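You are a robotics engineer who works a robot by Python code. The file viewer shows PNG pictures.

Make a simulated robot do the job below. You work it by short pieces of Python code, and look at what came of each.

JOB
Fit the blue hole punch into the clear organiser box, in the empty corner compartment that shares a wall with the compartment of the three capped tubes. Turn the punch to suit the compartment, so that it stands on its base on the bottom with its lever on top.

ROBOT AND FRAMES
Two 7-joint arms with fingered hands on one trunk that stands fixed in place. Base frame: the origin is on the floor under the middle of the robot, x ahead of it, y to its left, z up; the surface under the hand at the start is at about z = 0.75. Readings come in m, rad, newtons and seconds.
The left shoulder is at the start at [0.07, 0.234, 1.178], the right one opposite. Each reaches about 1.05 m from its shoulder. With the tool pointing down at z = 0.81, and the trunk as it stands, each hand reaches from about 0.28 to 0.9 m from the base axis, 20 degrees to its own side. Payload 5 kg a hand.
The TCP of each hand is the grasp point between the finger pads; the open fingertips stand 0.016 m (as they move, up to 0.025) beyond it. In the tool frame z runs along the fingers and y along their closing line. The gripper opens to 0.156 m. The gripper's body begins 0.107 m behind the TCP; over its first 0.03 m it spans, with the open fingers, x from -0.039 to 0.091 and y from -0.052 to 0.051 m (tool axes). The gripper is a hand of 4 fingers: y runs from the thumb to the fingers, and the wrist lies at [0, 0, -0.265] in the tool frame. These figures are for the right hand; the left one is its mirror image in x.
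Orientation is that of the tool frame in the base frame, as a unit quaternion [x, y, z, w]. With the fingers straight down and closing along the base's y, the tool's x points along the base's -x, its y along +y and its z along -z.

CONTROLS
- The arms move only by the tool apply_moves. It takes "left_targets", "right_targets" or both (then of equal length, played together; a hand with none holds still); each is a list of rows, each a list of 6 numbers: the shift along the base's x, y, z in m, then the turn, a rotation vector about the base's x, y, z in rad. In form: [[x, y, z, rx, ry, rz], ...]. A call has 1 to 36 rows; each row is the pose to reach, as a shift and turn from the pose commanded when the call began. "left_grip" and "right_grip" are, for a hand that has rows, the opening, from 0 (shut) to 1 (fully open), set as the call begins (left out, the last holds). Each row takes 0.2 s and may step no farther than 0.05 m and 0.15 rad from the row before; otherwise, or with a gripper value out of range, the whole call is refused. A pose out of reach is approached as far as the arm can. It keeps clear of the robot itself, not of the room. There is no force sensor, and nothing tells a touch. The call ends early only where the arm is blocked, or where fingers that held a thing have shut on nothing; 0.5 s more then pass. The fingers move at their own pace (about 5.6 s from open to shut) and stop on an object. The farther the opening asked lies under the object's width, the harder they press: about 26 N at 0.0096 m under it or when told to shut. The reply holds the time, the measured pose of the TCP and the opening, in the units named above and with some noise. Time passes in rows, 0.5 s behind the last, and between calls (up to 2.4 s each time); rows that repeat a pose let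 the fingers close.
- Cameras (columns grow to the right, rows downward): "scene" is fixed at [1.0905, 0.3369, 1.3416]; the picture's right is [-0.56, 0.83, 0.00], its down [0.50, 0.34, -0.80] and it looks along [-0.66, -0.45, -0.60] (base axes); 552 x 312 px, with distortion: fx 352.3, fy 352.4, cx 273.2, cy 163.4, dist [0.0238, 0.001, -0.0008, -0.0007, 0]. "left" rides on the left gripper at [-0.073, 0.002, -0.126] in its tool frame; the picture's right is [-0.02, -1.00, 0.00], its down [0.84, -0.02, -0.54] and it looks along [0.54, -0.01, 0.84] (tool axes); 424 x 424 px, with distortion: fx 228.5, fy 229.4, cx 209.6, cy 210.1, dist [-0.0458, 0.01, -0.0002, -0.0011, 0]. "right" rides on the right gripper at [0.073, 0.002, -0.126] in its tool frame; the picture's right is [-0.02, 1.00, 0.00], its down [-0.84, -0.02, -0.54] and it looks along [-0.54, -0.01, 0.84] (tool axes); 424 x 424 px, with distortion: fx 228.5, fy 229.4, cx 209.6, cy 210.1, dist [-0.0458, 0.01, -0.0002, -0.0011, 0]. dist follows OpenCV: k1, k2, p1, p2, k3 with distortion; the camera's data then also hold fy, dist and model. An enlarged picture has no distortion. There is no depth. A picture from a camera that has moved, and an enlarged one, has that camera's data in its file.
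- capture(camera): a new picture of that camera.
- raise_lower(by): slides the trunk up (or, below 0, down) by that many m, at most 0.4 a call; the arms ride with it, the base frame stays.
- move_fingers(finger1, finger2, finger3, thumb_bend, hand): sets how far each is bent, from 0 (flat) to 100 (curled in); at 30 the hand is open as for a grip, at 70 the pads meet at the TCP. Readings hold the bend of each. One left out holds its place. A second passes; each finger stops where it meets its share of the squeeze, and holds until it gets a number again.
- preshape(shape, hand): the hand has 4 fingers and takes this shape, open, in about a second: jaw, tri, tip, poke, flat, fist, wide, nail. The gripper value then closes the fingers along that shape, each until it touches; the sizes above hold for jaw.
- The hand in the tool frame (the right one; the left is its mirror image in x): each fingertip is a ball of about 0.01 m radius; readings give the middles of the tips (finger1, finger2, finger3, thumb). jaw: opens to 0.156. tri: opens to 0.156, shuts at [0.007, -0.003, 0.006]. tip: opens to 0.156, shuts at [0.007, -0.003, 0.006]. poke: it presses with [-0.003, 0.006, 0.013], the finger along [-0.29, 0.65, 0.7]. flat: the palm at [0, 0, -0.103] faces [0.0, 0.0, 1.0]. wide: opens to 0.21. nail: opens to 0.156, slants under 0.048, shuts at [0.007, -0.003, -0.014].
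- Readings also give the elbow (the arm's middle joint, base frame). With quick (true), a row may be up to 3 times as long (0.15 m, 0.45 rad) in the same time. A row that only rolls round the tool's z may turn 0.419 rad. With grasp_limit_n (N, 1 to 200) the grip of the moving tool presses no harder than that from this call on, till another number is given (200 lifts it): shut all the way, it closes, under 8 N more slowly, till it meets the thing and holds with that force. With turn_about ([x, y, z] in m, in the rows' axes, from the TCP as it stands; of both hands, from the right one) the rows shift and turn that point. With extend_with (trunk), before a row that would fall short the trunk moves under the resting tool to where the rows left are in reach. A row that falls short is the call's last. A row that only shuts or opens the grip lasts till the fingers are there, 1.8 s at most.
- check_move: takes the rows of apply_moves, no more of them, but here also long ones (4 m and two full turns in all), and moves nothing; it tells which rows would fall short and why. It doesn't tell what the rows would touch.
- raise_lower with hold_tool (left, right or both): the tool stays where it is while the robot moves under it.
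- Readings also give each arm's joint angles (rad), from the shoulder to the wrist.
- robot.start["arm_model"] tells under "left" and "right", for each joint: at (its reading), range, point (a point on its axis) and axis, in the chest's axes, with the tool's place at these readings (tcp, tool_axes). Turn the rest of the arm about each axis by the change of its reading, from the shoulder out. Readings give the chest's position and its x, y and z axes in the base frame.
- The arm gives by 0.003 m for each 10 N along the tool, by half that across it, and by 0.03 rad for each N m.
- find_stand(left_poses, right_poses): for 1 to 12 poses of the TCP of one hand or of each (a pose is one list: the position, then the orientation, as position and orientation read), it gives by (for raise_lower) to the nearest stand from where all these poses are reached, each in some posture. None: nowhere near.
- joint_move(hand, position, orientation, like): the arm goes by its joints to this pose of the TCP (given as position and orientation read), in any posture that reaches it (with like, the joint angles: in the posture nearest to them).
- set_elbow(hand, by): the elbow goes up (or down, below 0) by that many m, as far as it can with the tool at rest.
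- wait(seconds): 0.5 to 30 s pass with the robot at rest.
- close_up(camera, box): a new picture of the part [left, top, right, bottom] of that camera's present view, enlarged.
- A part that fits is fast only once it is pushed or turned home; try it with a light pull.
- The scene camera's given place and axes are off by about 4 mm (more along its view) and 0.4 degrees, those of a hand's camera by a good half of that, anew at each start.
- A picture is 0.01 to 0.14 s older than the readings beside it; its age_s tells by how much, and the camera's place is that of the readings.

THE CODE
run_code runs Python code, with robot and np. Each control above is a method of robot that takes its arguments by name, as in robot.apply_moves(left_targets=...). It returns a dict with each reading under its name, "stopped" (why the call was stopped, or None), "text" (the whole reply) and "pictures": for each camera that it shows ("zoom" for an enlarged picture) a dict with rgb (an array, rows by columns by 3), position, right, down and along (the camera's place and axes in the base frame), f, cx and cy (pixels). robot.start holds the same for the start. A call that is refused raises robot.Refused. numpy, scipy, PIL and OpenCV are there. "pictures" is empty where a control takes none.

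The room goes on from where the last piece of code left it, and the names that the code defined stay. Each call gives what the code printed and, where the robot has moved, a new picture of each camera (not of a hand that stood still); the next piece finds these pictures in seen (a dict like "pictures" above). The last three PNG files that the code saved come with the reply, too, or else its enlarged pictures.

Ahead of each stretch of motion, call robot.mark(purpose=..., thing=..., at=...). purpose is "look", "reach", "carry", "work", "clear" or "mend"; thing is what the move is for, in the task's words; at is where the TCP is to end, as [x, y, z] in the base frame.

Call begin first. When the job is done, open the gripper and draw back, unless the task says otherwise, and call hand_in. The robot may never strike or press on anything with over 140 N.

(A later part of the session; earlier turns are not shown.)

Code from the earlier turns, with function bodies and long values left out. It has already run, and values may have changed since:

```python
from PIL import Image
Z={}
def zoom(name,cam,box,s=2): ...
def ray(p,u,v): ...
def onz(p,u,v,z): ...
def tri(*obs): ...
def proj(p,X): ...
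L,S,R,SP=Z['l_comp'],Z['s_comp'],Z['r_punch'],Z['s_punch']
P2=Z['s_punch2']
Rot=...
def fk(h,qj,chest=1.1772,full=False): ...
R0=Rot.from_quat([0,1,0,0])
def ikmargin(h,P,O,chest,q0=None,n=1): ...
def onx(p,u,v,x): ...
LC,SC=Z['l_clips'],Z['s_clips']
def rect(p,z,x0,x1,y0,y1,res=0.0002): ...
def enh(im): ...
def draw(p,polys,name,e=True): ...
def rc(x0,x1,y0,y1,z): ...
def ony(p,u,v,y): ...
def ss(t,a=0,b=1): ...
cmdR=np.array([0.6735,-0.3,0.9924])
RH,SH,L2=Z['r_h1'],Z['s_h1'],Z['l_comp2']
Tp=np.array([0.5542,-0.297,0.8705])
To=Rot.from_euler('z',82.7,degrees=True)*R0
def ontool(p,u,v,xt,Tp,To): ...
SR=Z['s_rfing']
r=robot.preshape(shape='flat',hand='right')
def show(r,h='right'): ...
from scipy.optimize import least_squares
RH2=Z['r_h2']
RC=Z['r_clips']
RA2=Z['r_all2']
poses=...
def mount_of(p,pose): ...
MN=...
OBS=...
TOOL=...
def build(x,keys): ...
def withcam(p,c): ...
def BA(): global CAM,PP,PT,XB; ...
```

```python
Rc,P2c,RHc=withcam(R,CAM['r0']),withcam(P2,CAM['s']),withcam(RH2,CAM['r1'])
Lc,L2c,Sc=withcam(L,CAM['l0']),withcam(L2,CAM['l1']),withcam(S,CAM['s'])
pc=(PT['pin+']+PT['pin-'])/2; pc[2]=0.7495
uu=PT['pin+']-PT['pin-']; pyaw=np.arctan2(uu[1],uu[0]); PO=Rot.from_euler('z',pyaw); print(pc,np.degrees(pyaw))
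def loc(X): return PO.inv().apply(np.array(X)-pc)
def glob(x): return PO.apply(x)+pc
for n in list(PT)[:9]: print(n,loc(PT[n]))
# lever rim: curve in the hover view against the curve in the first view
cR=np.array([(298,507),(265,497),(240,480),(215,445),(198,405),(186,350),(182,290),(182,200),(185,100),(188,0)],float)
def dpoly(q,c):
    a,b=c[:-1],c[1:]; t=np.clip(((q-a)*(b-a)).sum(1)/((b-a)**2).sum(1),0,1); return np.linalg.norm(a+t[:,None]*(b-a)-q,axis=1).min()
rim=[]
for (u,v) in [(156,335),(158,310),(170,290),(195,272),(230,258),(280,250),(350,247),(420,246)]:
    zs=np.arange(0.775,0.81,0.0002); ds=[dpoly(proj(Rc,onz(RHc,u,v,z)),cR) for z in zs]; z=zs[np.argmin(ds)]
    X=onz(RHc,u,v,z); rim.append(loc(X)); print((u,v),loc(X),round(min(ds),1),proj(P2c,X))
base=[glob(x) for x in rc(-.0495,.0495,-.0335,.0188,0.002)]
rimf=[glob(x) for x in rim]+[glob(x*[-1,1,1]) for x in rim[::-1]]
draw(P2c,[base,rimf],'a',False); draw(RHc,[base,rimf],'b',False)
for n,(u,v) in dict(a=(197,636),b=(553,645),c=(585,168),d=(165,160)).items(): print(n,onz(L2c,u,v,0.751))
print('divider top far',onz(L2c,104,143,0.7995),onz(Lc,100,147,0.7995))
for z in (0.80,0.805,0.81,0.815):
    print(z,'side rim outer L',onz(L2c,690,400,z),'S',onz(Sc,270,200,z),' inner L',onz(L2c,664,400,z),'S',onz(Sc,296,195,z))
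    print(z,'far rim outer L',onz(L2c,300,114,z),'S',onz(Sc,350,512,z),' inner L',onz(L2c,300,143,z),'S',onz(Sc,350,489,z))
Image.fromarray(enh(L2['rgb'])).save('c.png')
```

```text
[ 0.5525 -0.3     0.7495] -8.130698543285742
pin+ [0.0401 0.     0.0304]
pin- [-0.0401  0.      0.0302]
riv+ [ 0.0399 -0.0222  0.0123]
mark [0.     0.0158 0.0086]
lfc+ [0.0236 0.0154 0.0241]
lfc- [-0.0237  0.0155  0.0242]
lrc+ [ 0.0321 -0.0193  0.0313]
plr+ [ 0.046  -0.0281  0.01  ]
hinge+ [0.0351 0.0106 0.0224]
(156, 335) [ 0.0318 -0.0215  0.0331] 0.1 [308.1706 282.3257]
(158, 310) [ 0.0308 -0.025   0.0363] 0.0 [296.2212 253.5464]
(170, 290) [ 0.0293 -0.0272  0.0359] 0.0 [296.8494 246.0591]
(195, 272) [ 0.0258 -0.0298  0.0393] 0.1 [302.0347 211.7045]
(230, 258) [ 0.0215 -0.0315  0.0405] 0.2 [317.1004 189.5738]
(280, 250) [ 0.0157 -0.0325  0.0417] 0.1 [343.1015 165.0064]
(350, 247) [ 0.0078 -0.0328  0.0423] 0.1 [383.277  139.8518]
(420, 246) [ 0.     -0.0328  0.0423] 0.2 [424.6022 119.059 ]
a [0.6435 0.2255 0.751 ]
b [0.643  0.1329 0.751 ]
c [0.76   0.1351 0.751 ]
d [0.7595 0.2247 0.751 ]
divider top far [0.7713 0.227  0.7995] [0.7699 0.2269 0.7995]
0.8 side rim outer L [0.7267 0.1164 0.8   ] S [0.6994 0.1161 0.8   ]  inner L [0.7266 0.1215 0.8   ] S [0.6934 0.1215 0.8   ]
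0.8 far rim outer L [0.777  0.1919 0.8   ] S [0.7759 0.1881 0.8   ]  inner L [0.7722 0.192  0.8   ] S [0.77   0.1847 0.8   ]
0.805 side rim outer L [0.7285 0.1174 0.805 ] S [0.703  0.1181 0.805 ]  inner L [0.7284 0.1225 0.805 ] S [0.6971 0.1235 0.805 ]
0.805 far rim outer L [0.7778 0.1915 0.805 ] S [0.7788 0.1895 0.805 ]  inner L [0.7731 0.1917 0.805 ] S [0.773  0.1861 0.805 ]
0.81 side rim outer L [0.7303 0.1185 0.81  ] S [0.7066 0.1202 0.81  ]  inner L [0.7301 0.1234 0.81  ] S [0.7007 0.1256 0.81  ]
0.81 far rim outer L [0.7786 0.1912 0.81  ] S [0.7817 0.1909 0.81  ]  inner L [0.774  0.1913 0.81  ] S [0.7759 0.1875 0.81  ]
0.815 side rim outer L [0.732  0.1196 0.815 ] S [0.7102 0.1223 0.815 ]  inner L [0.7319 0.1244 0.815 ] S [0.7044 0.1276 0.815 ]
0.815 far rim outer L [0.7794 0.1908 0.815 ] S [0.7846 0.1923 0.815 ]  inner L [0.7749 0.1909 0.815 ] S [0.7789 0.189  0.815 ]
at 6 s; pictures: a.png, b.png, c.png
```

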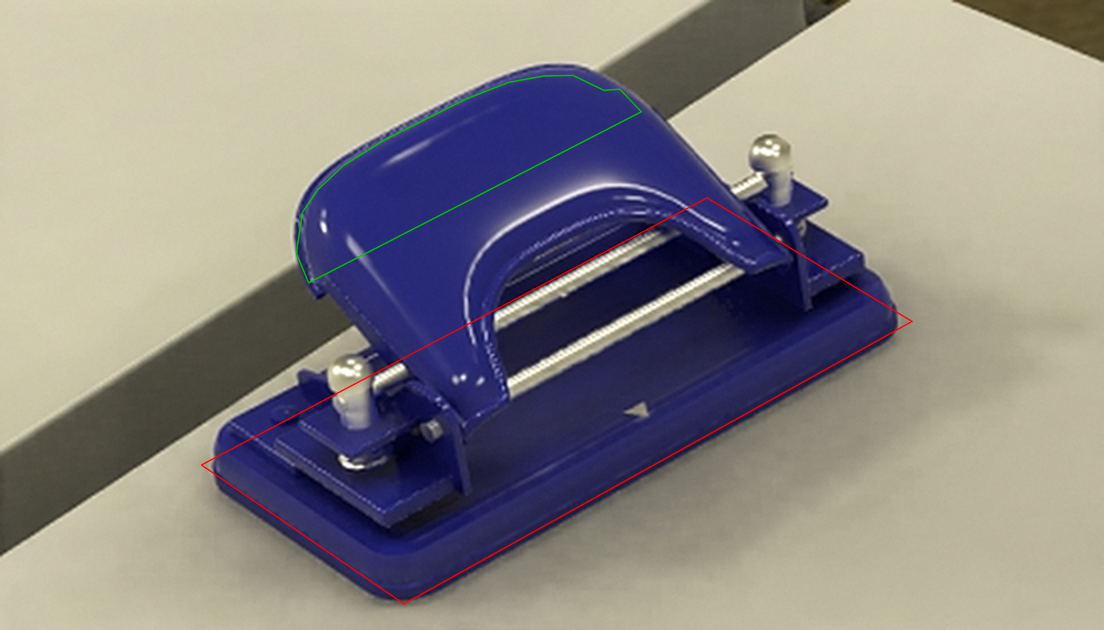

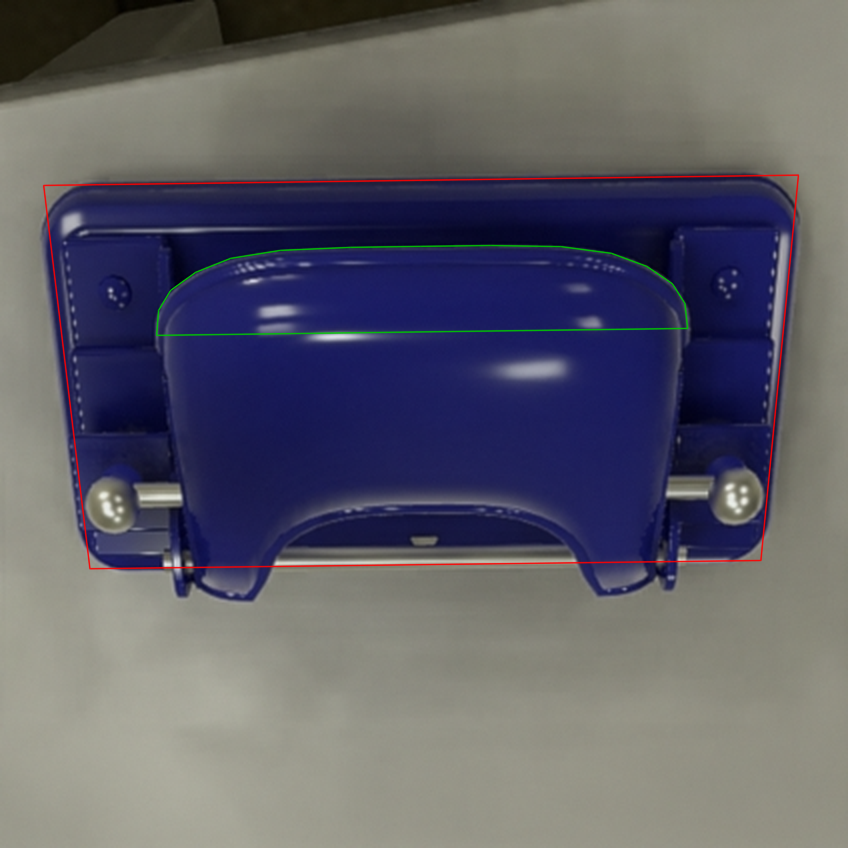

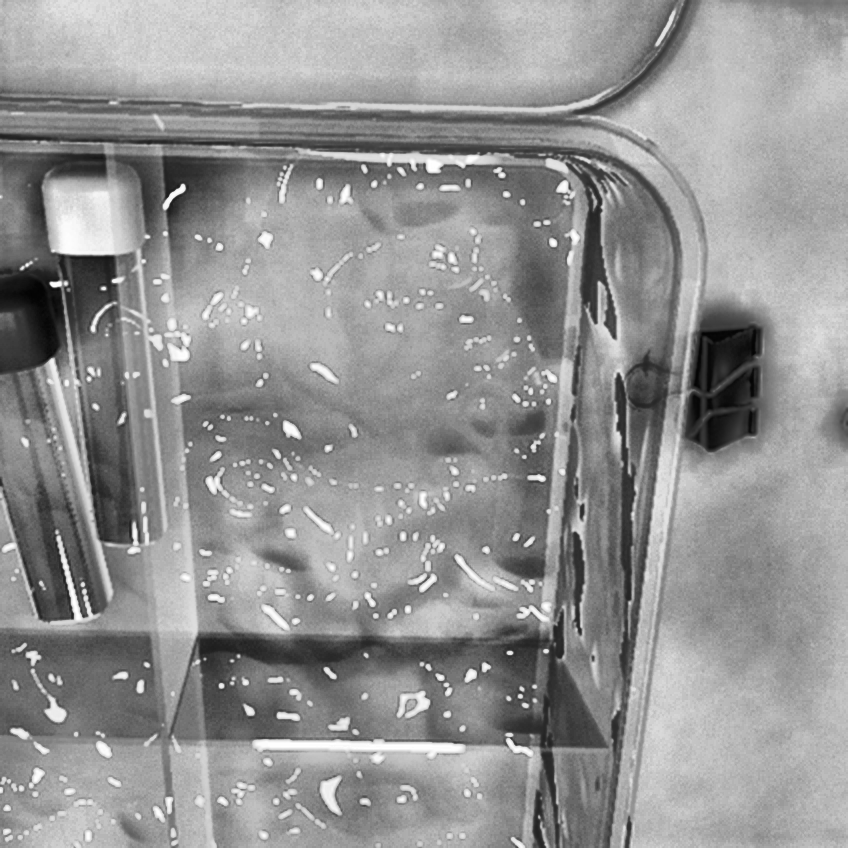

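```python
cur=[np.array([0.5539,-0.2971,0.8698]),Rot.from_euler('z',82.7,degrees=True)*R0]
def line(P1,O1,N,c=None):
    P0,O0=c or cur; rv=(O1*O0.inv()).as_rotvec()
    return [list((np.array(P1)-P0)*ss(i/N))+list(rv*ss(i/N)) for i in range(1,N+1)]
Og=PO*Rot.from_euler('x',6,degrees=True)*Rot.from_euler('z',90,degrees=True)*R0
pinch=glob([0,-0.0172,0.033]); Pg=pinch-Og.apply([0.0223,0,0.006]); print(Pg)
rows=line(Pg,Og,12)
robot.mark(purpose='reach',thing='blue hole punch',at=Pg.tolist())
r=robot.preshape(shape='jaw',hand='right'); show(r)
r=robot.apply_moves(right_targets=rows,right_grip=0.53); show(r)
cur=[Pg,Og]
zoom('r_g','right',[110,90,310,290])
zoom('s_g','scene',[150,115,235,175])
```

```text
[ 0.5531 -0.2957  0.7908]
time: 6.8
right_position: [0.5532, -0.2978, 0.8686]
right_orientation: [-0.66, 0.751, 0.0, 0.0]
right_grip_width: 0.154
right_shape: jaw
right_bend: [32.0, 31.0, 31.0, 31.0]
right_fingertips: [[0.0217, 0.0834, 0.0097], [-0.0216, 0.0844, 0.0071], [-0.0222, -0.0855, 0.0075], [0.0219, -0.0859, 0.007]]
right_joint angles: [1.133, 1.178, -0.986, 1.799, -1.691, 1.778, 0.689]
right_elbow: [0.2209, -0.5526, 1.0507]
trunk travel left (down, up): [-0.488, 0.452]
chest position: [0.0006, -0.0002, 1.1035]
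time: 9.7
right_position: [0.5538, -0.2966, 0.7913]
right_orientation: [-0.654, 0.755, 0.035, 0.04]
right_grip_width: 0.0824
right_shape: jaw
right_bend: [49.0, 49.0, 49.0, 49.0]
right_fingertips: [[0.0216, 0.0503, 0.0071], [-0.0225, 0.0499, 0.0062], [-0.0214, -0.0496, 0.0061], [0.0223, -0.0507, 0.0061]]
right_joint angles: [0.981, 1.239, -1.011, 1.798, -1.667, 1.545, 0.646]
right_elbow: [0.1971, -0.5564, 1.0411]
right joints allow a turn about the tool's z of: [2.269, -3.665]
trunk travel left (down, up): [-0.488, 0.452]
chest position: [0.0005, -0.0003, 1.1035]
r_g (848, 848, 3) {'position': array([ 0.5396, -0.3796,  0.9086]), 'right': array([-0.986 ,  0.1667,  0.0015]), 'down': array([0.1306, 0.7663, 0.6291]), 'along': array([ 0.1037,  0.6204, -0.7774]), 'f': 949.6, 'cx': 421.5, 'cy': 510.3, 'age_s': 0.026}
s_g (630, 1104, 3) {'position': array([1.0905, 0.3369, 1.3416]), 'right': array([-0.5632,  0.8263,  0.    ]), 'down': array([ 0.4995,  0.3404, -0.7967]), 'along': array([-0.6583, -0.4487, -0.6044]), 'f': 3696.4, 'cx': 1396.9, 'cy': 507.7, 'age_s': 0.061}
at 10 s; pictures: scene, right, r_g.png, s_g.png
```

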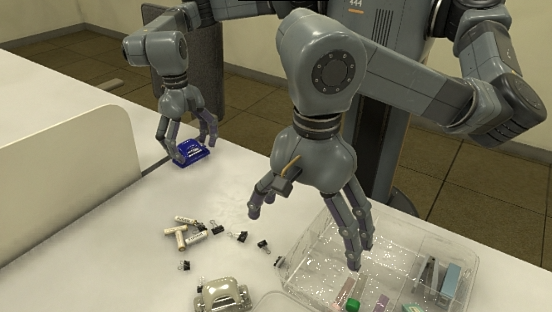

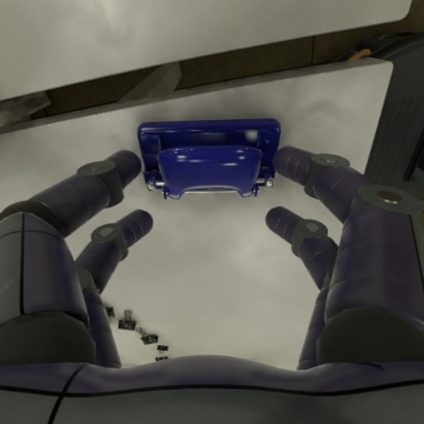

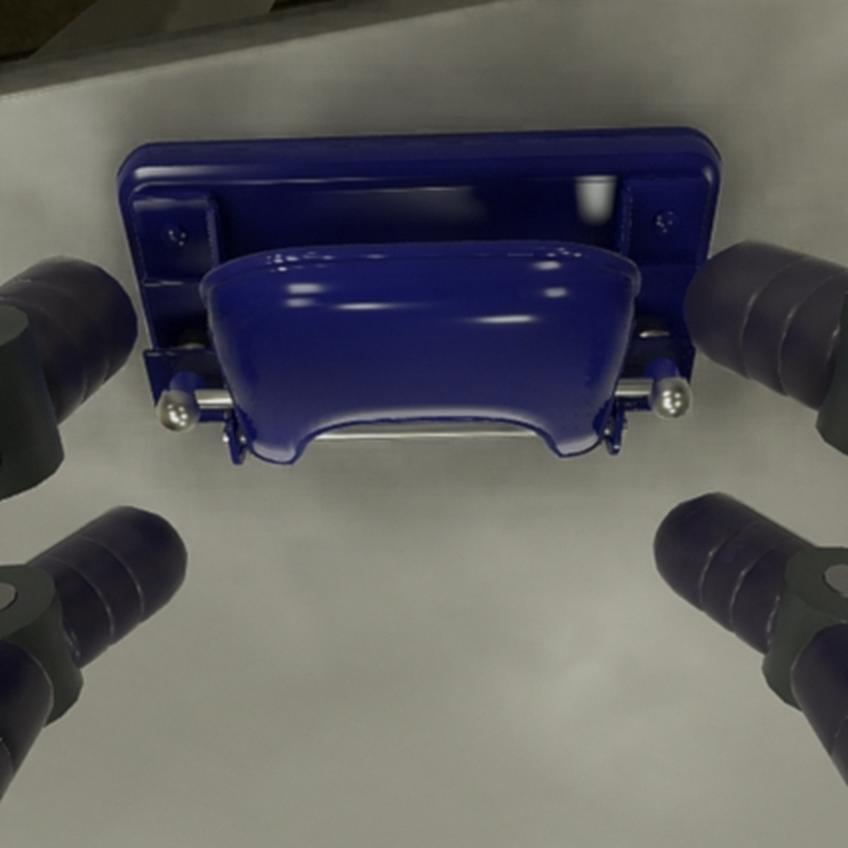

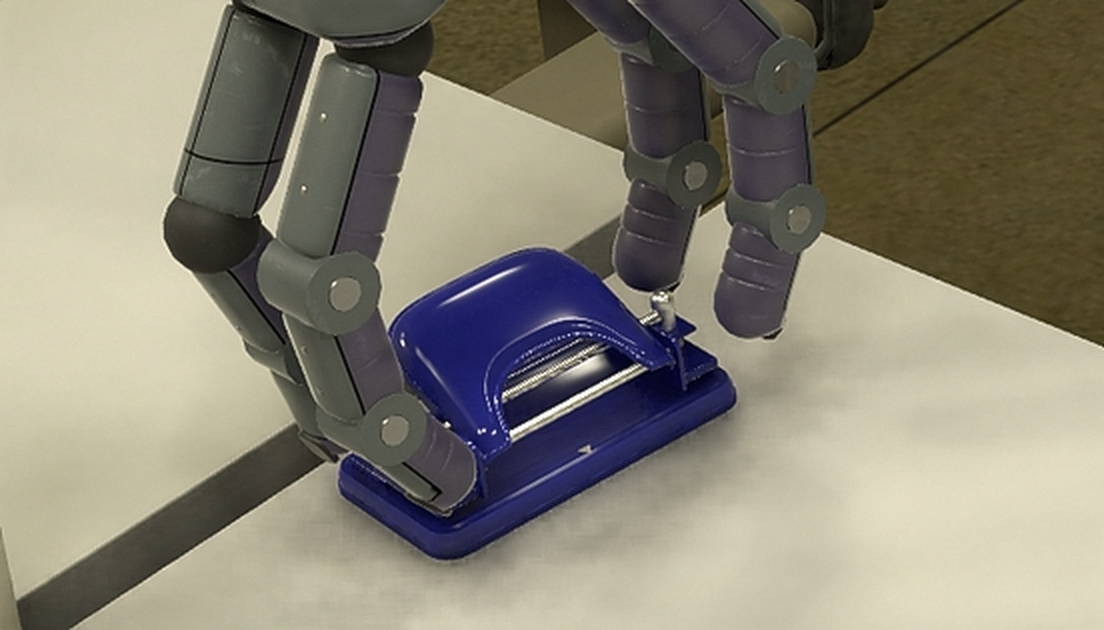

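```python
RG,SG=Z['r_g'],Z['s_g']
poses['r2']=(np.array([0.5536,-0.2962,0.791]),Rot.from_quat([-0.654,0.755,0.035,0.04]))
OBS['pin+'].append(('r2',RG,177,410)); OBS['pin-'].append(('r2',RG,671,397)); OBS['riv+'].append(('r2',RG,177,235))
OBS['lfc+'].append(('r2',RG,293,463)); OBS['lfc-'].append(('r2',RG,558,457)); OBS['hinge+'].append(('r2',RG,225,438))
TOOL+= [('r2','s',SG,648,258,[.022,.0505,.0065]),('r2','s',SG,748,304,[-.0223,.0502,.0062]),
        ('r2','r2',RG,72,320,[.0222,-.0507,.0061]),('r2','r2',RG,750,305,[.022,.0505,.0065]),
        ('r2','r2',RG,132,560,[-.0217,-.050,.0061]),('r2','r2',RG,710,546,[-.0223,.0502,.0062])]
BA()
pc=(PT['pin+']+PT['pin-'])/2; pc[2]-=0.0303
uu=PT['pin+']-PT['pin-']; pyaw=np.arctan2(uu[1],uu[0]); PO=Rot.from_euler('z',pyaw); print(pc,np.degrees(pyaw))
for n in list(PT)[:9]: print(n,loc(PT[n]))
for t in r['right_fingertips']: print(loc(PP['r2'][0]+PP['r2'][1].apply(t)))
print(loc(tri((withcam(RG,CAM['r2']),750,305),(withcam(SG,CAM['s']),648,258))[0]))
```

```text
rms 0.414025096724107 max 1.5913898181327222
[[ 0.0006  0.0024  0.0004 -0.0011 -0.0004 -0.003 ]
 [ 0.0011  0.0007 -0.0024 -0.0003  0.0003  0.0021]
 [ 0.0009 -0.0001 -0.0006 -0.0004  0.0024 -0.    ]
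 [-0.0001  0.     -0.0002  0.      0.0002 -0.0004]
 [ 0.      0.0003  0.0003  0.0002 -0.      0.0001]
 [-0.0002  0.0001  0.0001  0.0004  0.0006 -0.0001]
 [ 0.0001 -0.0001 -0.     -0.0002 -0.0002  0.0001]
 [ 0.0002 -0.0003 -0.0002 -0.0002 -0.0001  0.    ]]
pin+ [ 0.5918 -0.3056  0.7802]
pin- [ 0.5124 -0.2942  0.78  ]
riv+ [ 0.5884 -0.3274  0.762 ]
mark [ 0.5544 -0.2842  0.7585]
lfc+ [ 0.5776 -0.2879  0.774 ]
lfc- [ 0.5309 -0.2811  0.7741]
lrc+ [ 0.5811 -0.3235  0.7811]
plr+ [ 0.5937 -0.3342  0.7597]
hinge+ [ 0.5884 -0.2942  0.7724]
loop1 [ 0.7115 -0.0342  0.7517]
loop0 [ 0.7062 -0.0901  0.7518]
loop2 [0.7042 0.0645 0.7502]
c1a [ 0.6899 -0.0015  0.7597]
c1b [0.7145 0.0053 0.7593]
loop3 [0.7117 0.116  0.7494]
dto [0.6431 0.1241 0.8   ]
dtc [0.6431 0.226  0.7994]
dbc [0.6423 0.2256 0.7495]
tabc [ 0.4293 -0.349   0.7496]
[ 0.5521 -0.2999  0.7498] -8.108807674036763
pin+ [ 0.0401 -0.      0.0304]
pin- [-0.0401 -0.      0.0302]
riv+ [ 0.0398 -0.0221  0.0122]
mark [0.0001 0.0159 0.0087]
lfc+ [0.0236 0.0154 0.0242]
lfc- [-0.0236  0.0156  0.0243]
lrc+ [ 0.0321 -0.0193  0.0313]
plr+ [ 0.046  -0.0281  0.0099]
hinge+ [0.0351 0.0107 0.0226]
[-0.0491 -0.0171  0.0317]
[-0.0486  0.0267  0.0373]
[0.0509 0.0254 0.0372]
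[ 0.0519 -0.018   0.0326]
[-0.049  -0.0172  0.0323]
at 10 s; pictures: none, as the robot has not moved
```

```python
P1=cur[0]+PO.apply([-0.0013,0.0005,0.0003])
rows=line(P1,cur[1],3); rows+= [rows[-1]]*3
r=robot.apply_moves(right_targets=rows,right_grip=0.335); show(r)
cur=[P1,cur[1]]
zoom('r_g2','right',[110,90,310,290])
zoom('s_g2','scene',[150,115,235,175])
```

```text
time: 11.8
right_position: [0.5528, -0.2956, 0.7906]
right_orientation: [-0.654, 0.755, 0.035, 0.04]
right_grip_width: 0.0522
right_shape: jaw
right_bend: [55.0, 60.0, 60.0, 56.0]
right_fingertips: [[0.022, 0.0386, 0.0066], [-0.0217, 0.0294, 0.0046], [-0.0217, -0.0297, 0.005], [0.0223, -0.0379, 0.0068]]
right_joint angles: [0.979, 1.243, -1.011, 1.803, -1.665, 1.543, 0.648]
right_elbow: [0.1981, -0.5554, 1.0401]
right joints allow a turn about the tool's z of: [2.269, -3.665]
trunk travel left (down, up): [-0.488, 0.452]
chest position: [0.0007, -0.0003, 1.1035]
r_g2 (848, 848, 3) {'position': array([ 0.5391, -0.3798,  0.9089]), 'right': array([-0.986 ,  0.1665,  0.0036]), 'down': array([0.1317, 0.7655, 0.6297]), 'along': array([ 0.1021,  0.6214, -0.7768]), 'f': 949.6, 'cx': 421.5, 'cy': 510.3, 'age_s': 0.036}
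s_g2 (630, 1104, 3) {'position': array([1.0905, 0.3369, 1.3416]), 'right': array([-0.5632,  0.8263,  0.    ]), 'down': array([ 0.4995,  0.3404, -0.7967]), 'along': array([-0.6583, -0.4487, -0.6044]), 'f': 3696.4, 'cx': 1396.9, 'cy': 507.7, 'age_s': 0.038}
at 12 s; pictures: scene, right, r_g2.png, s_g2.png
```

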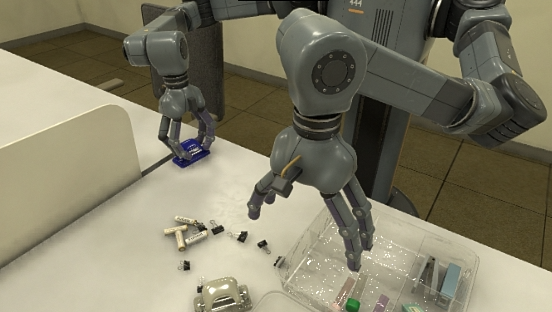

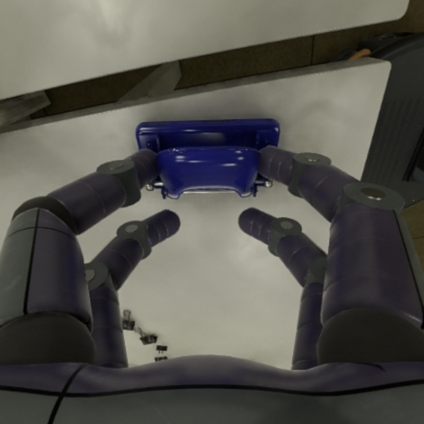

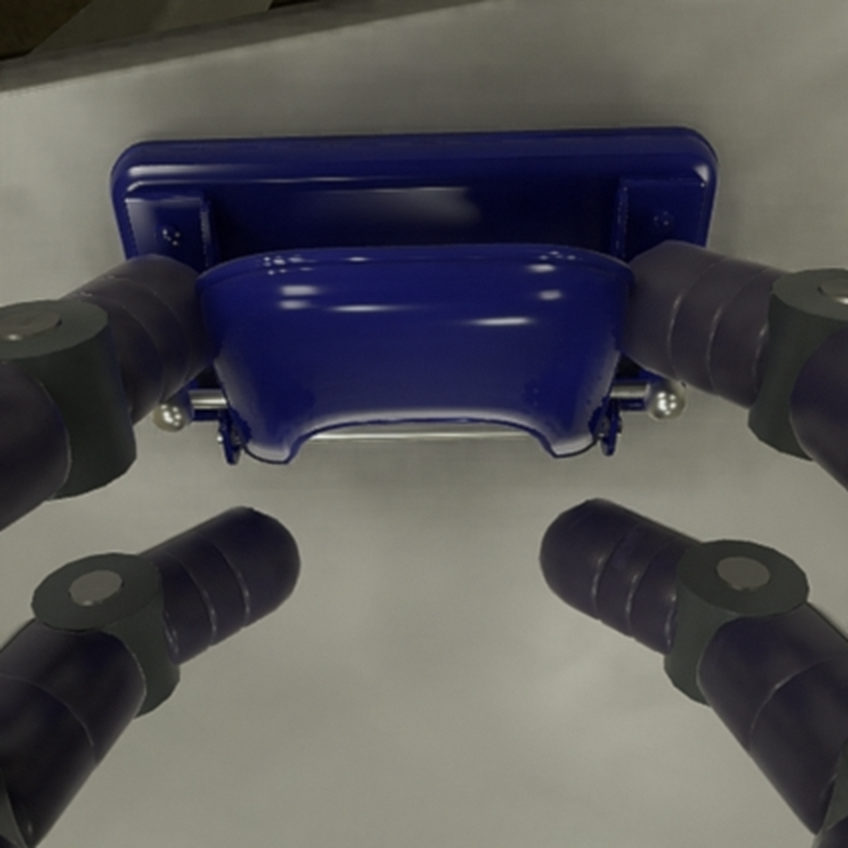

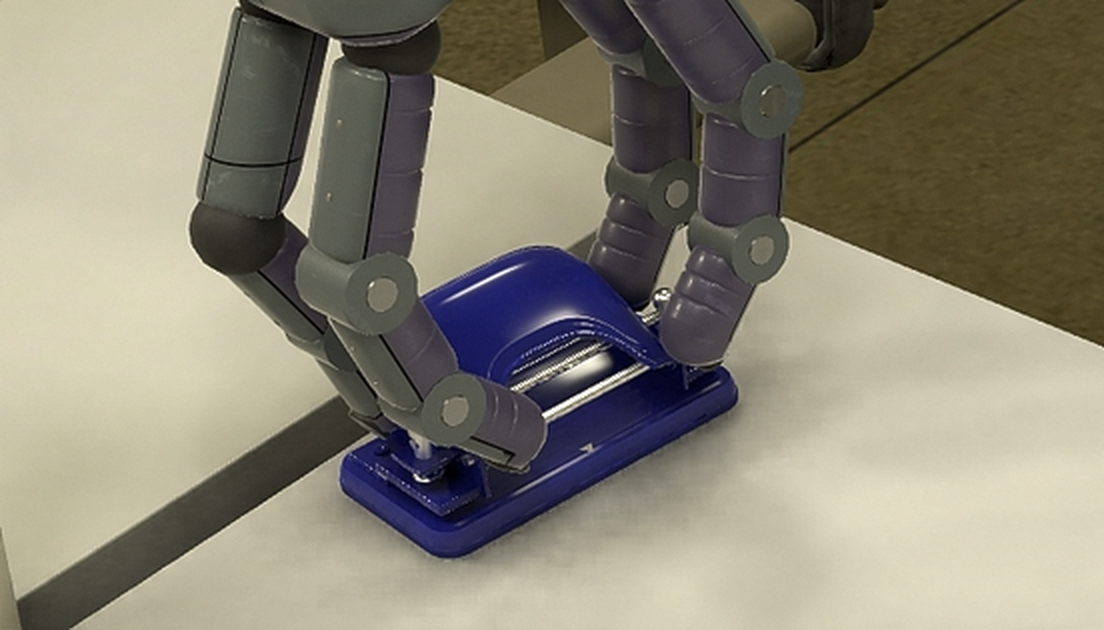

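```python
robot.mark(purpose='carry',thing='blue hole punch',at=[0.7055,0.185,0.792])
P1=cur[0]+[0.0,0.004,0.035]
r=robot.apply_moves(right_targets=line(P1,cur[1],5)); show(r)
cur=[P1,cur[1]]
zoom('r_g3','right',[110,90,310,290])
zoom('s_g3','scene',[150,110,235,170])
```

```text
time: 13.3
right_position: [0.5509, -0.2911, 0.8264]
right_orientation: [-0.654, 0.755, 0.035, 0.04]
right_grip_width: 0.052
right_shape: jaw
right_bend: [55.0, 58.0, 58.0, 56.0]
right_fingertips: [[0.022, 0.0386, 0.0066], [-0.022, 0.0319, 0.0057], [-0.0223, -0.0324, 0.0056], [0.0219, -0.0389, 0.0074]]
right_joint angles: [1.023, 1.234, -0.981, 1.813, -1.641, 1.613, 0.668]
right_elbow: [0.2033, -0.5542, 1.0453]
right joints allow a turn about the tool's z of: [2.269, -3.665]
trunk travel left (down, up): [-0.488, 0.452]
chest position: [0.0006, -0.0004, 1.1035]
r_g3 (848, 848, 3) {'position': array([ 0.5385, -0.375 ,  0.9446]), 'right': array([-0.9862,  0.1658,  0.003 ]), 'down': array([0.131 , 0.7672, 0.6279]), 'along': array([ 0.1018,  0.6195, -0.7783]), 'f': 949.6, 'cx': 421.5, 'cy': 510.3, 'age_s': 0.043}
s_g3 (630, 1104, 3) {'position': array([1.0905, 0.3369, 1.3416]), 'right': array([-0.5632,  0.8263,  0.    ]), 'down': array([ 0.4995,  0.3404, -0.7967]), 'along': array([-0.6583, -0.4487, -0.6044]), 'f': 3696.4, 'cx': 1396.9, 'cy': 559.9, 'age_s': 0.078}
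at 13 s; pictures: scene, right, r_g3.png, s_g3.png
```

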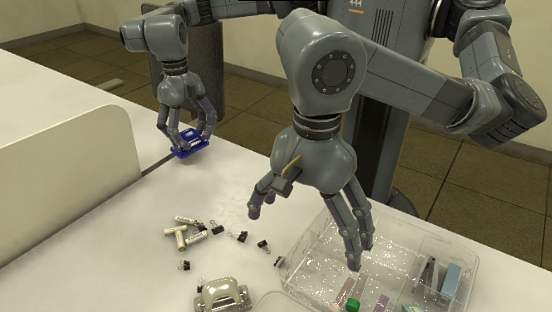

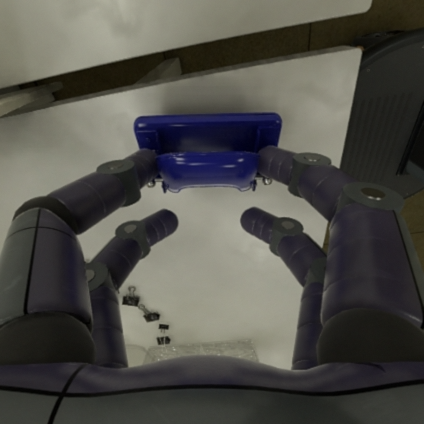

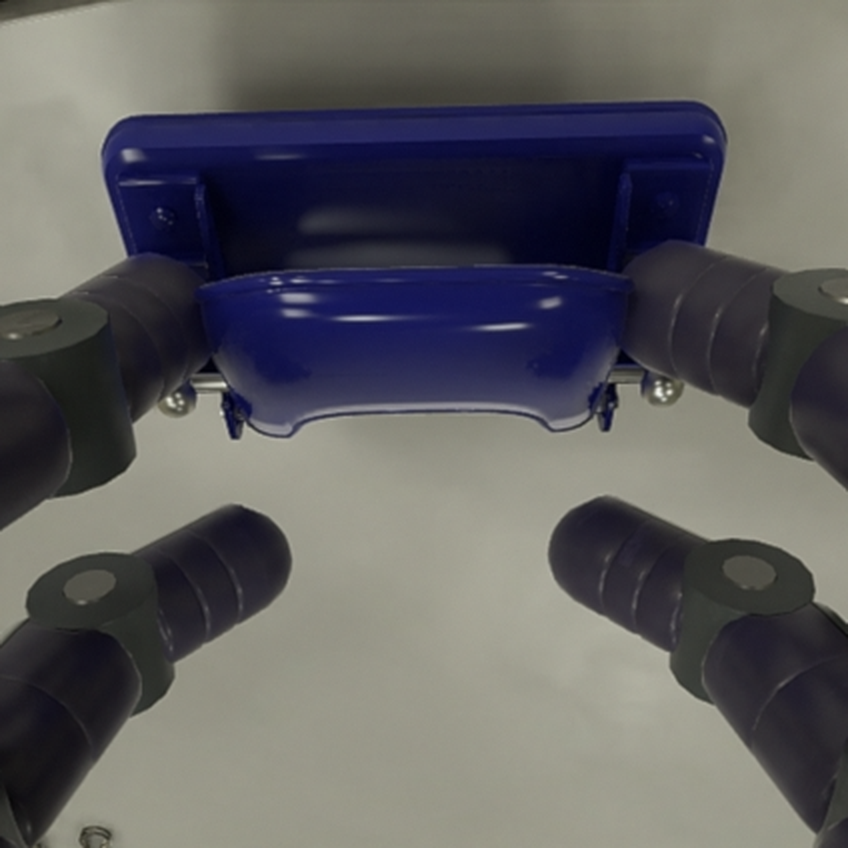

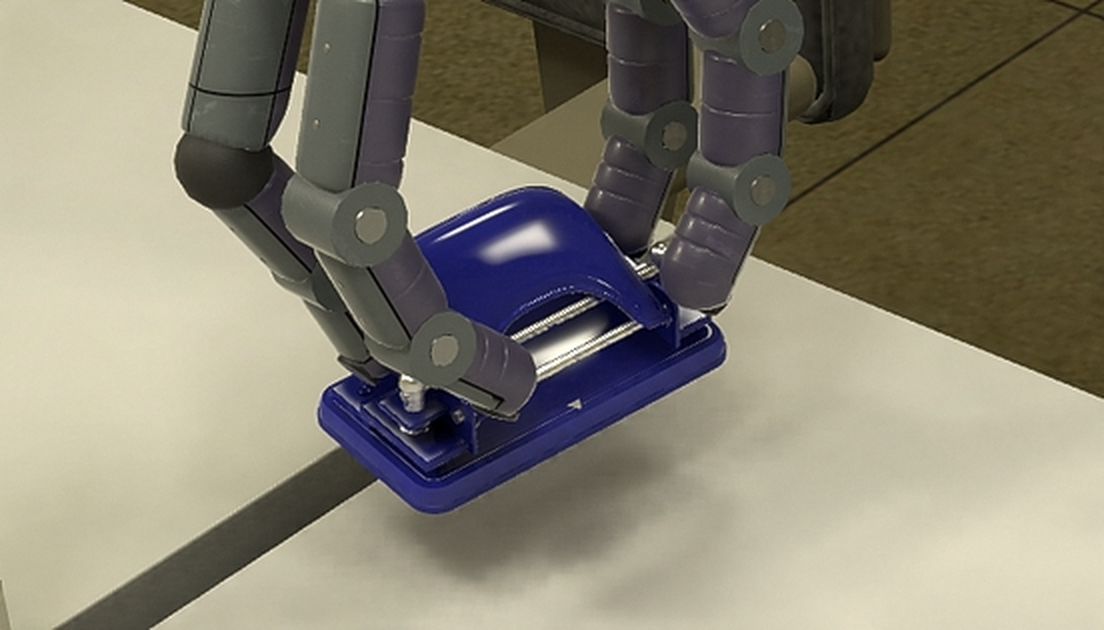

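```python
MOD={'pin+':[.0401,0,.0303],'pin-':[-.0401,0,.0303],'riv+':[.0399,-.0221,.0122],'riv-':[-.0399,-.0221,.0122],'mark':[0,.0159,.0087],
     'lfc+':[.0236,.0155,.0242],'lfc-':[-.0236,.0155,.0242],'hinge+':[.0351,.0107,.0226],'plr+':[.046,-.0281,.0099],'plr-':[-.046,-.0281,.0099]}
def rcam(P,O):
    mp,mr=MN['r']; return (np.array(P)+O.apply(mp+XB[6:9]),O.as_matrix()@Rot.from_rotvec(XB[9:12]).as_matrix()@mr)
def lcam(P,O):
    mp,mr=MN['l']; return (np.array(P)+O.apply(mp+XB[12:15]),O.as_matrix()@Rot.from_rotvec(XB[15:18]).as_matrix()@mr)
def fitpunch(obs,P,O):
    x0=np.r_[np.array(P)-[0,0,0.04],0,0,0]
    s=least_squares(lambda x:np.concatenate([proj(p,x[:3]+Rot.from_euler('xyz',x[3:]).apply(MOD[n]))-[u,v] for n,p,u,v in obs]),x0,x_scale=[.001]*3+[.02]*3)
    Q=Rot.from_euler('xyz',s.x[3:]); pin=np.array(P)+O.apply([.0221,0,.0068])
    print('pos',s.x[:3],'rpy',np.degrees(s.x[3:]),'rms',np.sqrt(np.mean(s.fun**2)).round(2),'pinch in punch',Q.inv().apply(pin-s.x[:3]))
    return s.x[:3],Q
P=np.array([0.5522,-0.2954,0.7908]); a=withcam(Z['r_g2'],rcam(P,Og)); b=withcam(Z['s_g2'],CAM['s'])
fitpunch([('pin+',a,171,413),('pin-',a,666,400),('riv+',a,171,236),('riv-',a,662,221),('lfc+',a,288,463),('lfc-',a,554,458),('pin-',b,661,300),('mark',b,591,451)],P,Og)
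P=np.array([0.5515,-0.2912,0.8262]); a=withcam(Z['r_g3'],rcam(P,Og)); b=withcam(Z['s_g3'],CAM['s'])
fitpunch([('pin+',a,177,400),('pin-',a,663,388),('riv+',a,163,218),('riv-',a,668,204),('lfc+',a,291,437),('lfc-',a,552,431),('mark',b,579,408),('pin+',b,410,385),('hinge+',b,458,417)],P,Og)
Op=Rot.from_euler('x',6,degrees=True)*Rot.from_euler('z',90,degrees=True)*R0
Ph=np.array([0.7055,0.163,0.868])-Op.apply([0.0221,0,0.0068]); print(Ph)
N=22; d=Ph-cur[0]; rv=(Op*cur[1].inv()).as_rotvec()
rowsR=[[d[0]*ss(i/N),d[1]*ss(i/N),(d[2]+0.012)*ss(i/N,0,.5)-0.012*ss(i/N,.65,1)]+list(rv*ss(i/N)) for i in range(1,N+1)]
dl=np.array([0.66,0.42,0.945])-[0.7455,0.170,0.9337]
rowsL=[list(dl*ss(i/N,0,.62))+[0,0,0] for i in range(1,N+1)]
print(robot.check_move(right_targets=rowsR+[[d[0],d[1],d[2]-0.085]+list(rv)],left_targets=rowsL+[rowsL[-1]])['text'])
```

```text
pos [ 0.5511 -0.2994  0.7504] rpy [-0.7338  0.7199 -7.6701] rms 2.02 pinch in punch [-0.0001 -0.0176  0.0311]
pos [ 0.5494 -0.3013  0.7836] rpy [-11.525    1.0811  -7.6996] rms 2.07 pinch in punch [-0.0001 -0.0174  0.0307]
[0.7055 0.1843 0.8771]
every row is in reach
left fingertips at the last pose, as now bent (base frame): [[0.682, 0.509, 0.938], [0.638, 0.509, 0.938], [0.638, 0.333, 0.938], [0.682, 0.333, 0.938]]
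right fingertips at the last pose, as now bent (base frame): [[0.667, 0.163, 0.783], [0.674, 0.207, 0.789], [0.738, 0.207, 0.789], [0.745, 0.163, 0.783]]
at 13 s; pictures: scene
```

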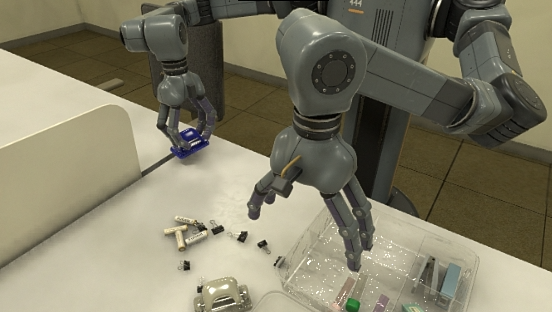

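```python
r=robot.apply_moves(right_targets=rowsR,left_targets=rowsL); print(r['text'])
cur=[Ph,Op]; rC=r
zoom('r_c','right',[100,70,320,290])
zoom('s_c','scene',[265,185,425,312])
zoom('l_c','left',[274,20,424,170])
```

```text
time: 15.6
left_position: [0.6925, 0.3259, 0.9405]
left_orientation: [0.002, 1.0, 0.0, 0.0]
left_grip_width: 0.156
left_shape: jaw
left_bend: [30.0, 30.0, 30.0, 30.0]
left_fingertips: [[-0.0222, 0.0881, 0.0061], [0.0217, 0.0881, 0.0064], [0.0213, -0.0886, 0.0067], [-0.0219, -0.0879, 0.0062]]
left_joint angles: [1.412, 0.904, -1.134, 1.592, 1.475, -1.881, 2.22]
left_elbow: [0.3095, 0.4923, 1.0788]
right_position: [0.5986, -0.149, 0.8789]
right_orientation: [-0.669, 0.742, 0.034, 0.039]
right_grip_width: 0.0519
right_shape: jaw
right_bend: [57.0, 57.0, 57.0, 57.0]
right_fingertips: [[0.0224, 0.0352, 0.0073], [-0.0224, 0.0345, 0.0064], [-0.0218, -0.0346, 0.0057], [0.022, -0.036, 0.0059]]
right_joint angles: [1.201, 0.827, -1.023, 1.658, -1.731, 1.778, 0.85]
right_elbow: [0.3173, -0.4739, 1.0264]
left joints allow a turn about the tool's z of: [5.236, -0.698]
right joints allow a turn about the tool's z of: [2.094, -3.84]
trunk travel left (down, up): [-0.489, 0.451]
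chest position: [0.0007, -0.0016, 1.1026]
chest axes: [[1.0, -0.0002, -0.0002], [0.0002, 1.0, 0.001], [0.0002, -0.001, 1.0]]
stopped in row 9 (right hand): the held thing left the tool; the commanded pose is now the measured one
r_c (848, 848, 3) {'position': array([ 0.5889, -0.233 ,  0.9951]), 'right': array([-0.992 ,  0.1262,  0.0033]), 'down': array([0.1001, 0.7708, 0.6291]), 'along': array([ 0.0769,  0.6245, -0.7773]), 'f': 858.8, 'cx': 421.5, 'cy': 541.3, 'age_s': 0.024}
s_c (630, 1104, 3) {'position': array([1.0905, 0.3369, 1.3416]), 'right': array([-0.5632,  0.8263,  0.    ]), 'down': array([ 0.4995,  0.3404, -0.7967]), 'along': array([-0.6583, -0.4487, -0.6044]), 'f': 1751.4, 'cx': 196.5, 'cy': -106.7, 'age_s': 0.092}
l_c (848, 848, 3) {'position': array([0.7651, 0.3285, 1.066 ]), 'right': array([ 0.0222, -0.9997, -0.    ]), 'down': array([-0.8387, -0.0186,  0.5442]), 'along': array([-0.5441, -0.0121, -0.8389]), 'f': 1198.2, 'cx': -339.3, 'cy': 1052.5, 'age_s': 0.026}
at 16 s; pictures: scene, right, left, r_c.png, s_c.png, l_c.png
```

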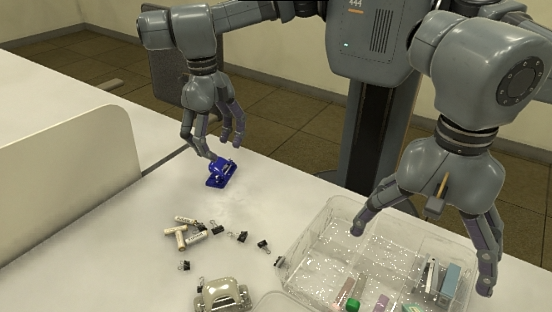

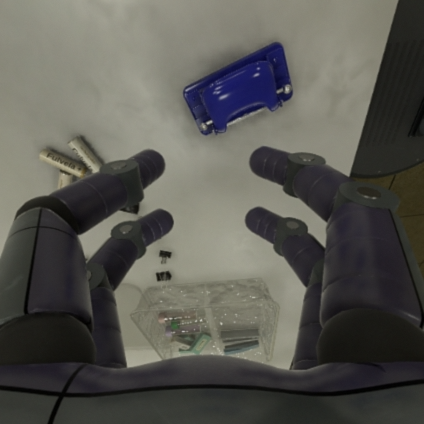

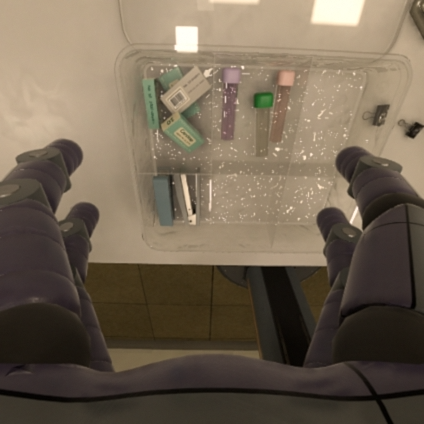

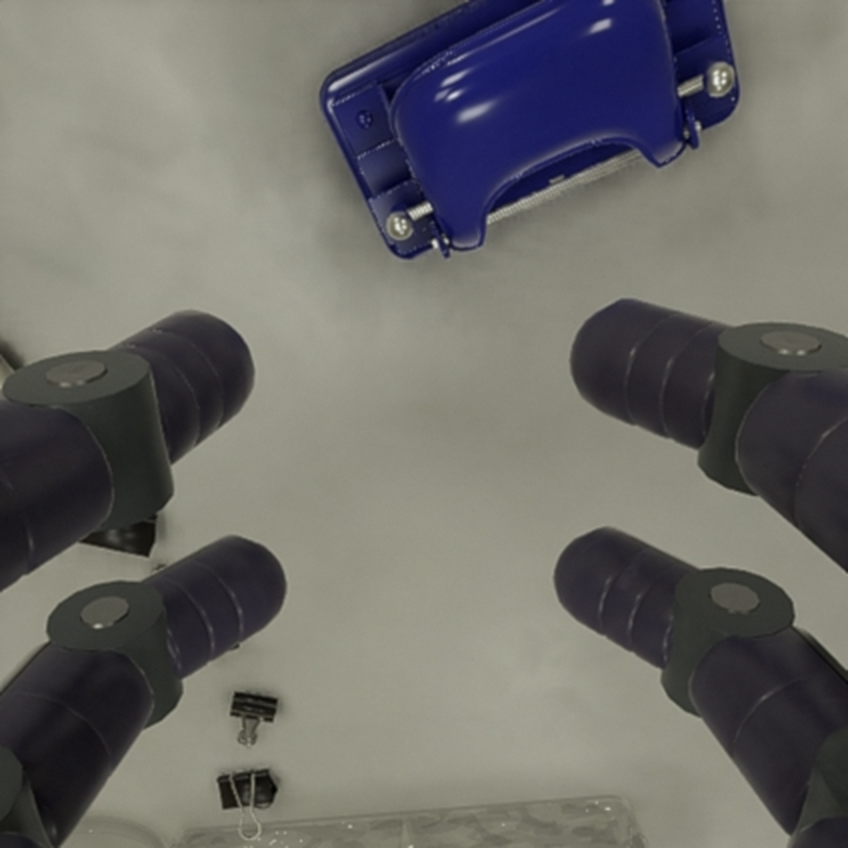

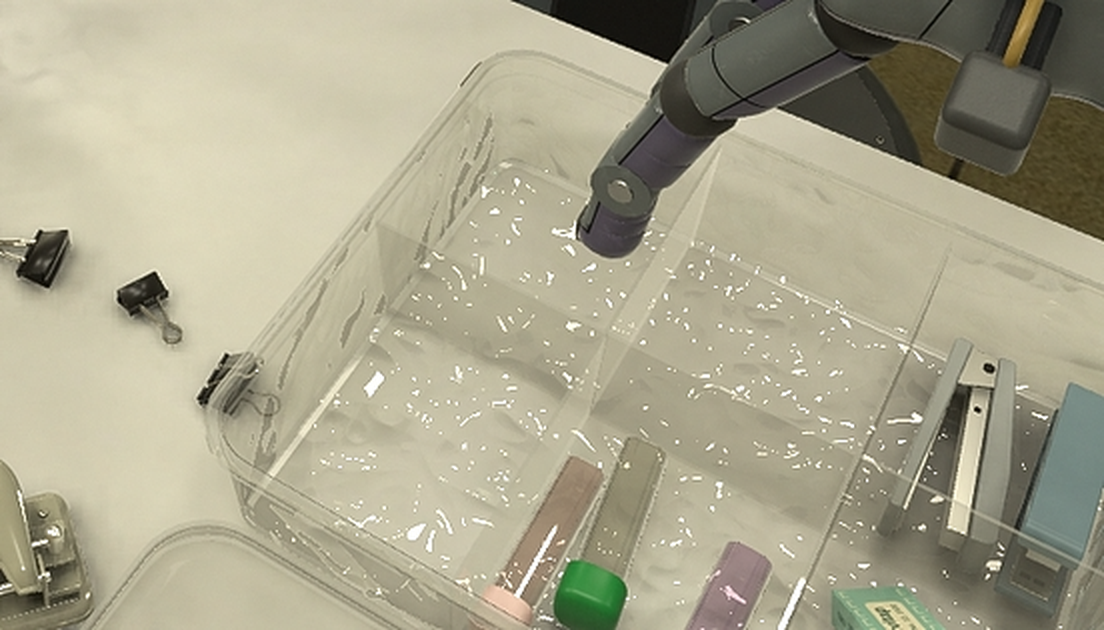

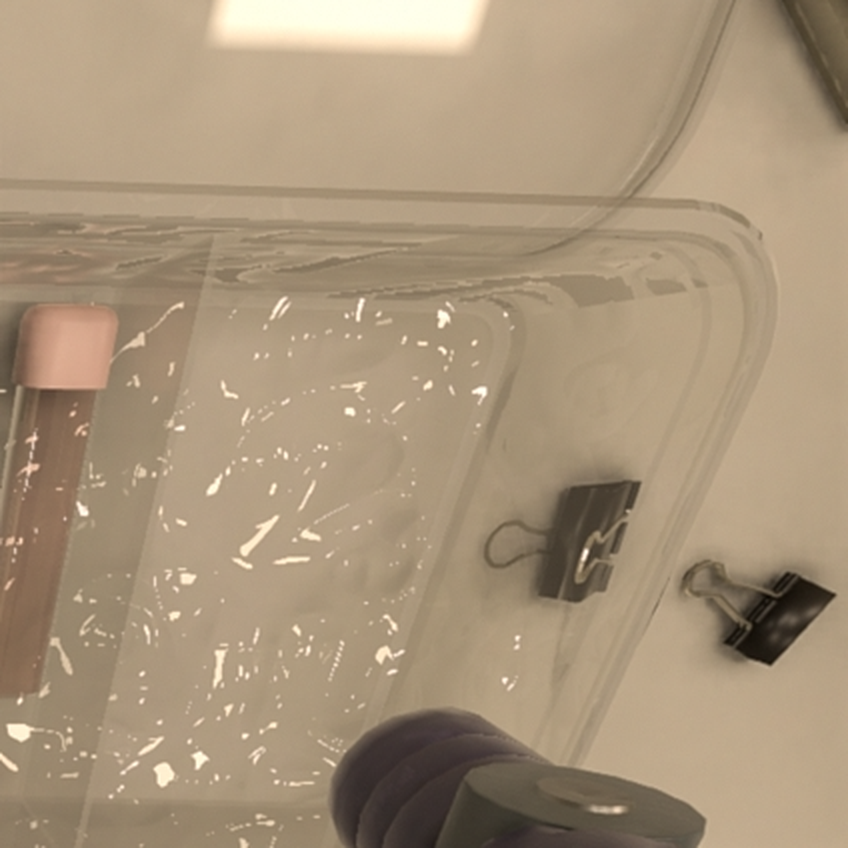

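```python
zoom('r_m','right',[170,25,310,165])
zoom('s_m','scene',[190,150,255,195])
zoom('s_clips2','scene',[150,205,300,280])
print(np.abs(seen['scene']['rgb'][205:280,150:290].astype(int)-robot.start['pictures']['scene']['rgb'][205:280,150:290]).max())
RGc=withcam(RG,CAM['r2']); Rc,P2c,RHc=withcam(R,CAM['r0']),withcam(P2,CAM['s']),withcam(RH2,CAM['r1'])
print('guide plate rear corner',loc(tri((RGc,146,350),(RHc,71,437),(Rc,399,657),(P2c,301,423))[0]))
print('bracket rear top',loc(tri((RGc,213,215),(Rc,245,515),(P2c,301,371))[0]))
for uv in ((330,297),(375,345),(420,382)):
    o,d=ray(P2c,*uv); o=loc(o); d=PO.inv().apply(d); print('lever edge',o+d*(0.0305-o[0])/d[0])
for uv in ((303,370),(328,378)):
    o,d=ray(P2c,*uv); o=loc(o); d=PO.inv().apply(d); print('bracket top',o+d*(0.033-o[0])/d[0])
```

```text
r_m (848, 848, 3) {'position': array([ 0.5889, -0.233 ,  0.9951]), 'right': array([-0.992 ,  0.1262,  0.0033]), 'down': array([0.1001, 0.7708, 0.6291]), 'along': array([ 0.0769,  0.6245, -0.7773]), 'f': 1329.2, 'cx': 239.1, 'cy': 1110.3, 'age_s': 0.024}
s_m (630, 1104, 3) {'position': array([1.0905, 0.3369, 1.3416]), 'right': array([-0.5632,  0.8263,  0.    ]), 'down': array([ 0.4995,  0.3404, -0.7967]), 'along': array([-0.6583, -0.4487, -0.6044]), 'f': 4919.6, 'cx': 1259.3, 'cy': 187.5, 'age_s': 0.092}
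s_clips2 (630, 1104, 3) {'position': array([1.0905, 0.3369, 1.3416]), 'right': array([-0.5632,  0.8263,  0.    ]), 'down': array([ 0.4995,  0.3404, -0.7967]), 'along': array([-0.6583, -0.4487, -0.6044]), 'f': 2600.8, 'cx': 906.3, 'cy': -267.7, 'age_s': 0.092}
81
guide plate rear corner [ 0.0459 -0.0063  0.0216]
bracket rear top [ 0.0328 -0.0268  0.0146]
lever edge [ 0.0305 -0.0182  0.0312]
lever edge [ 0.0305 -0.0078  0.0272]
lever edge [0.0305 0.0032 0.0255]
bracket top [ 0.033  -0.0262  0.0148]
bracket top [ 0.033  -0.0192  0.0167]
at 16 s; pictures: r_m.png, s_m.png, s_clips2.png
```

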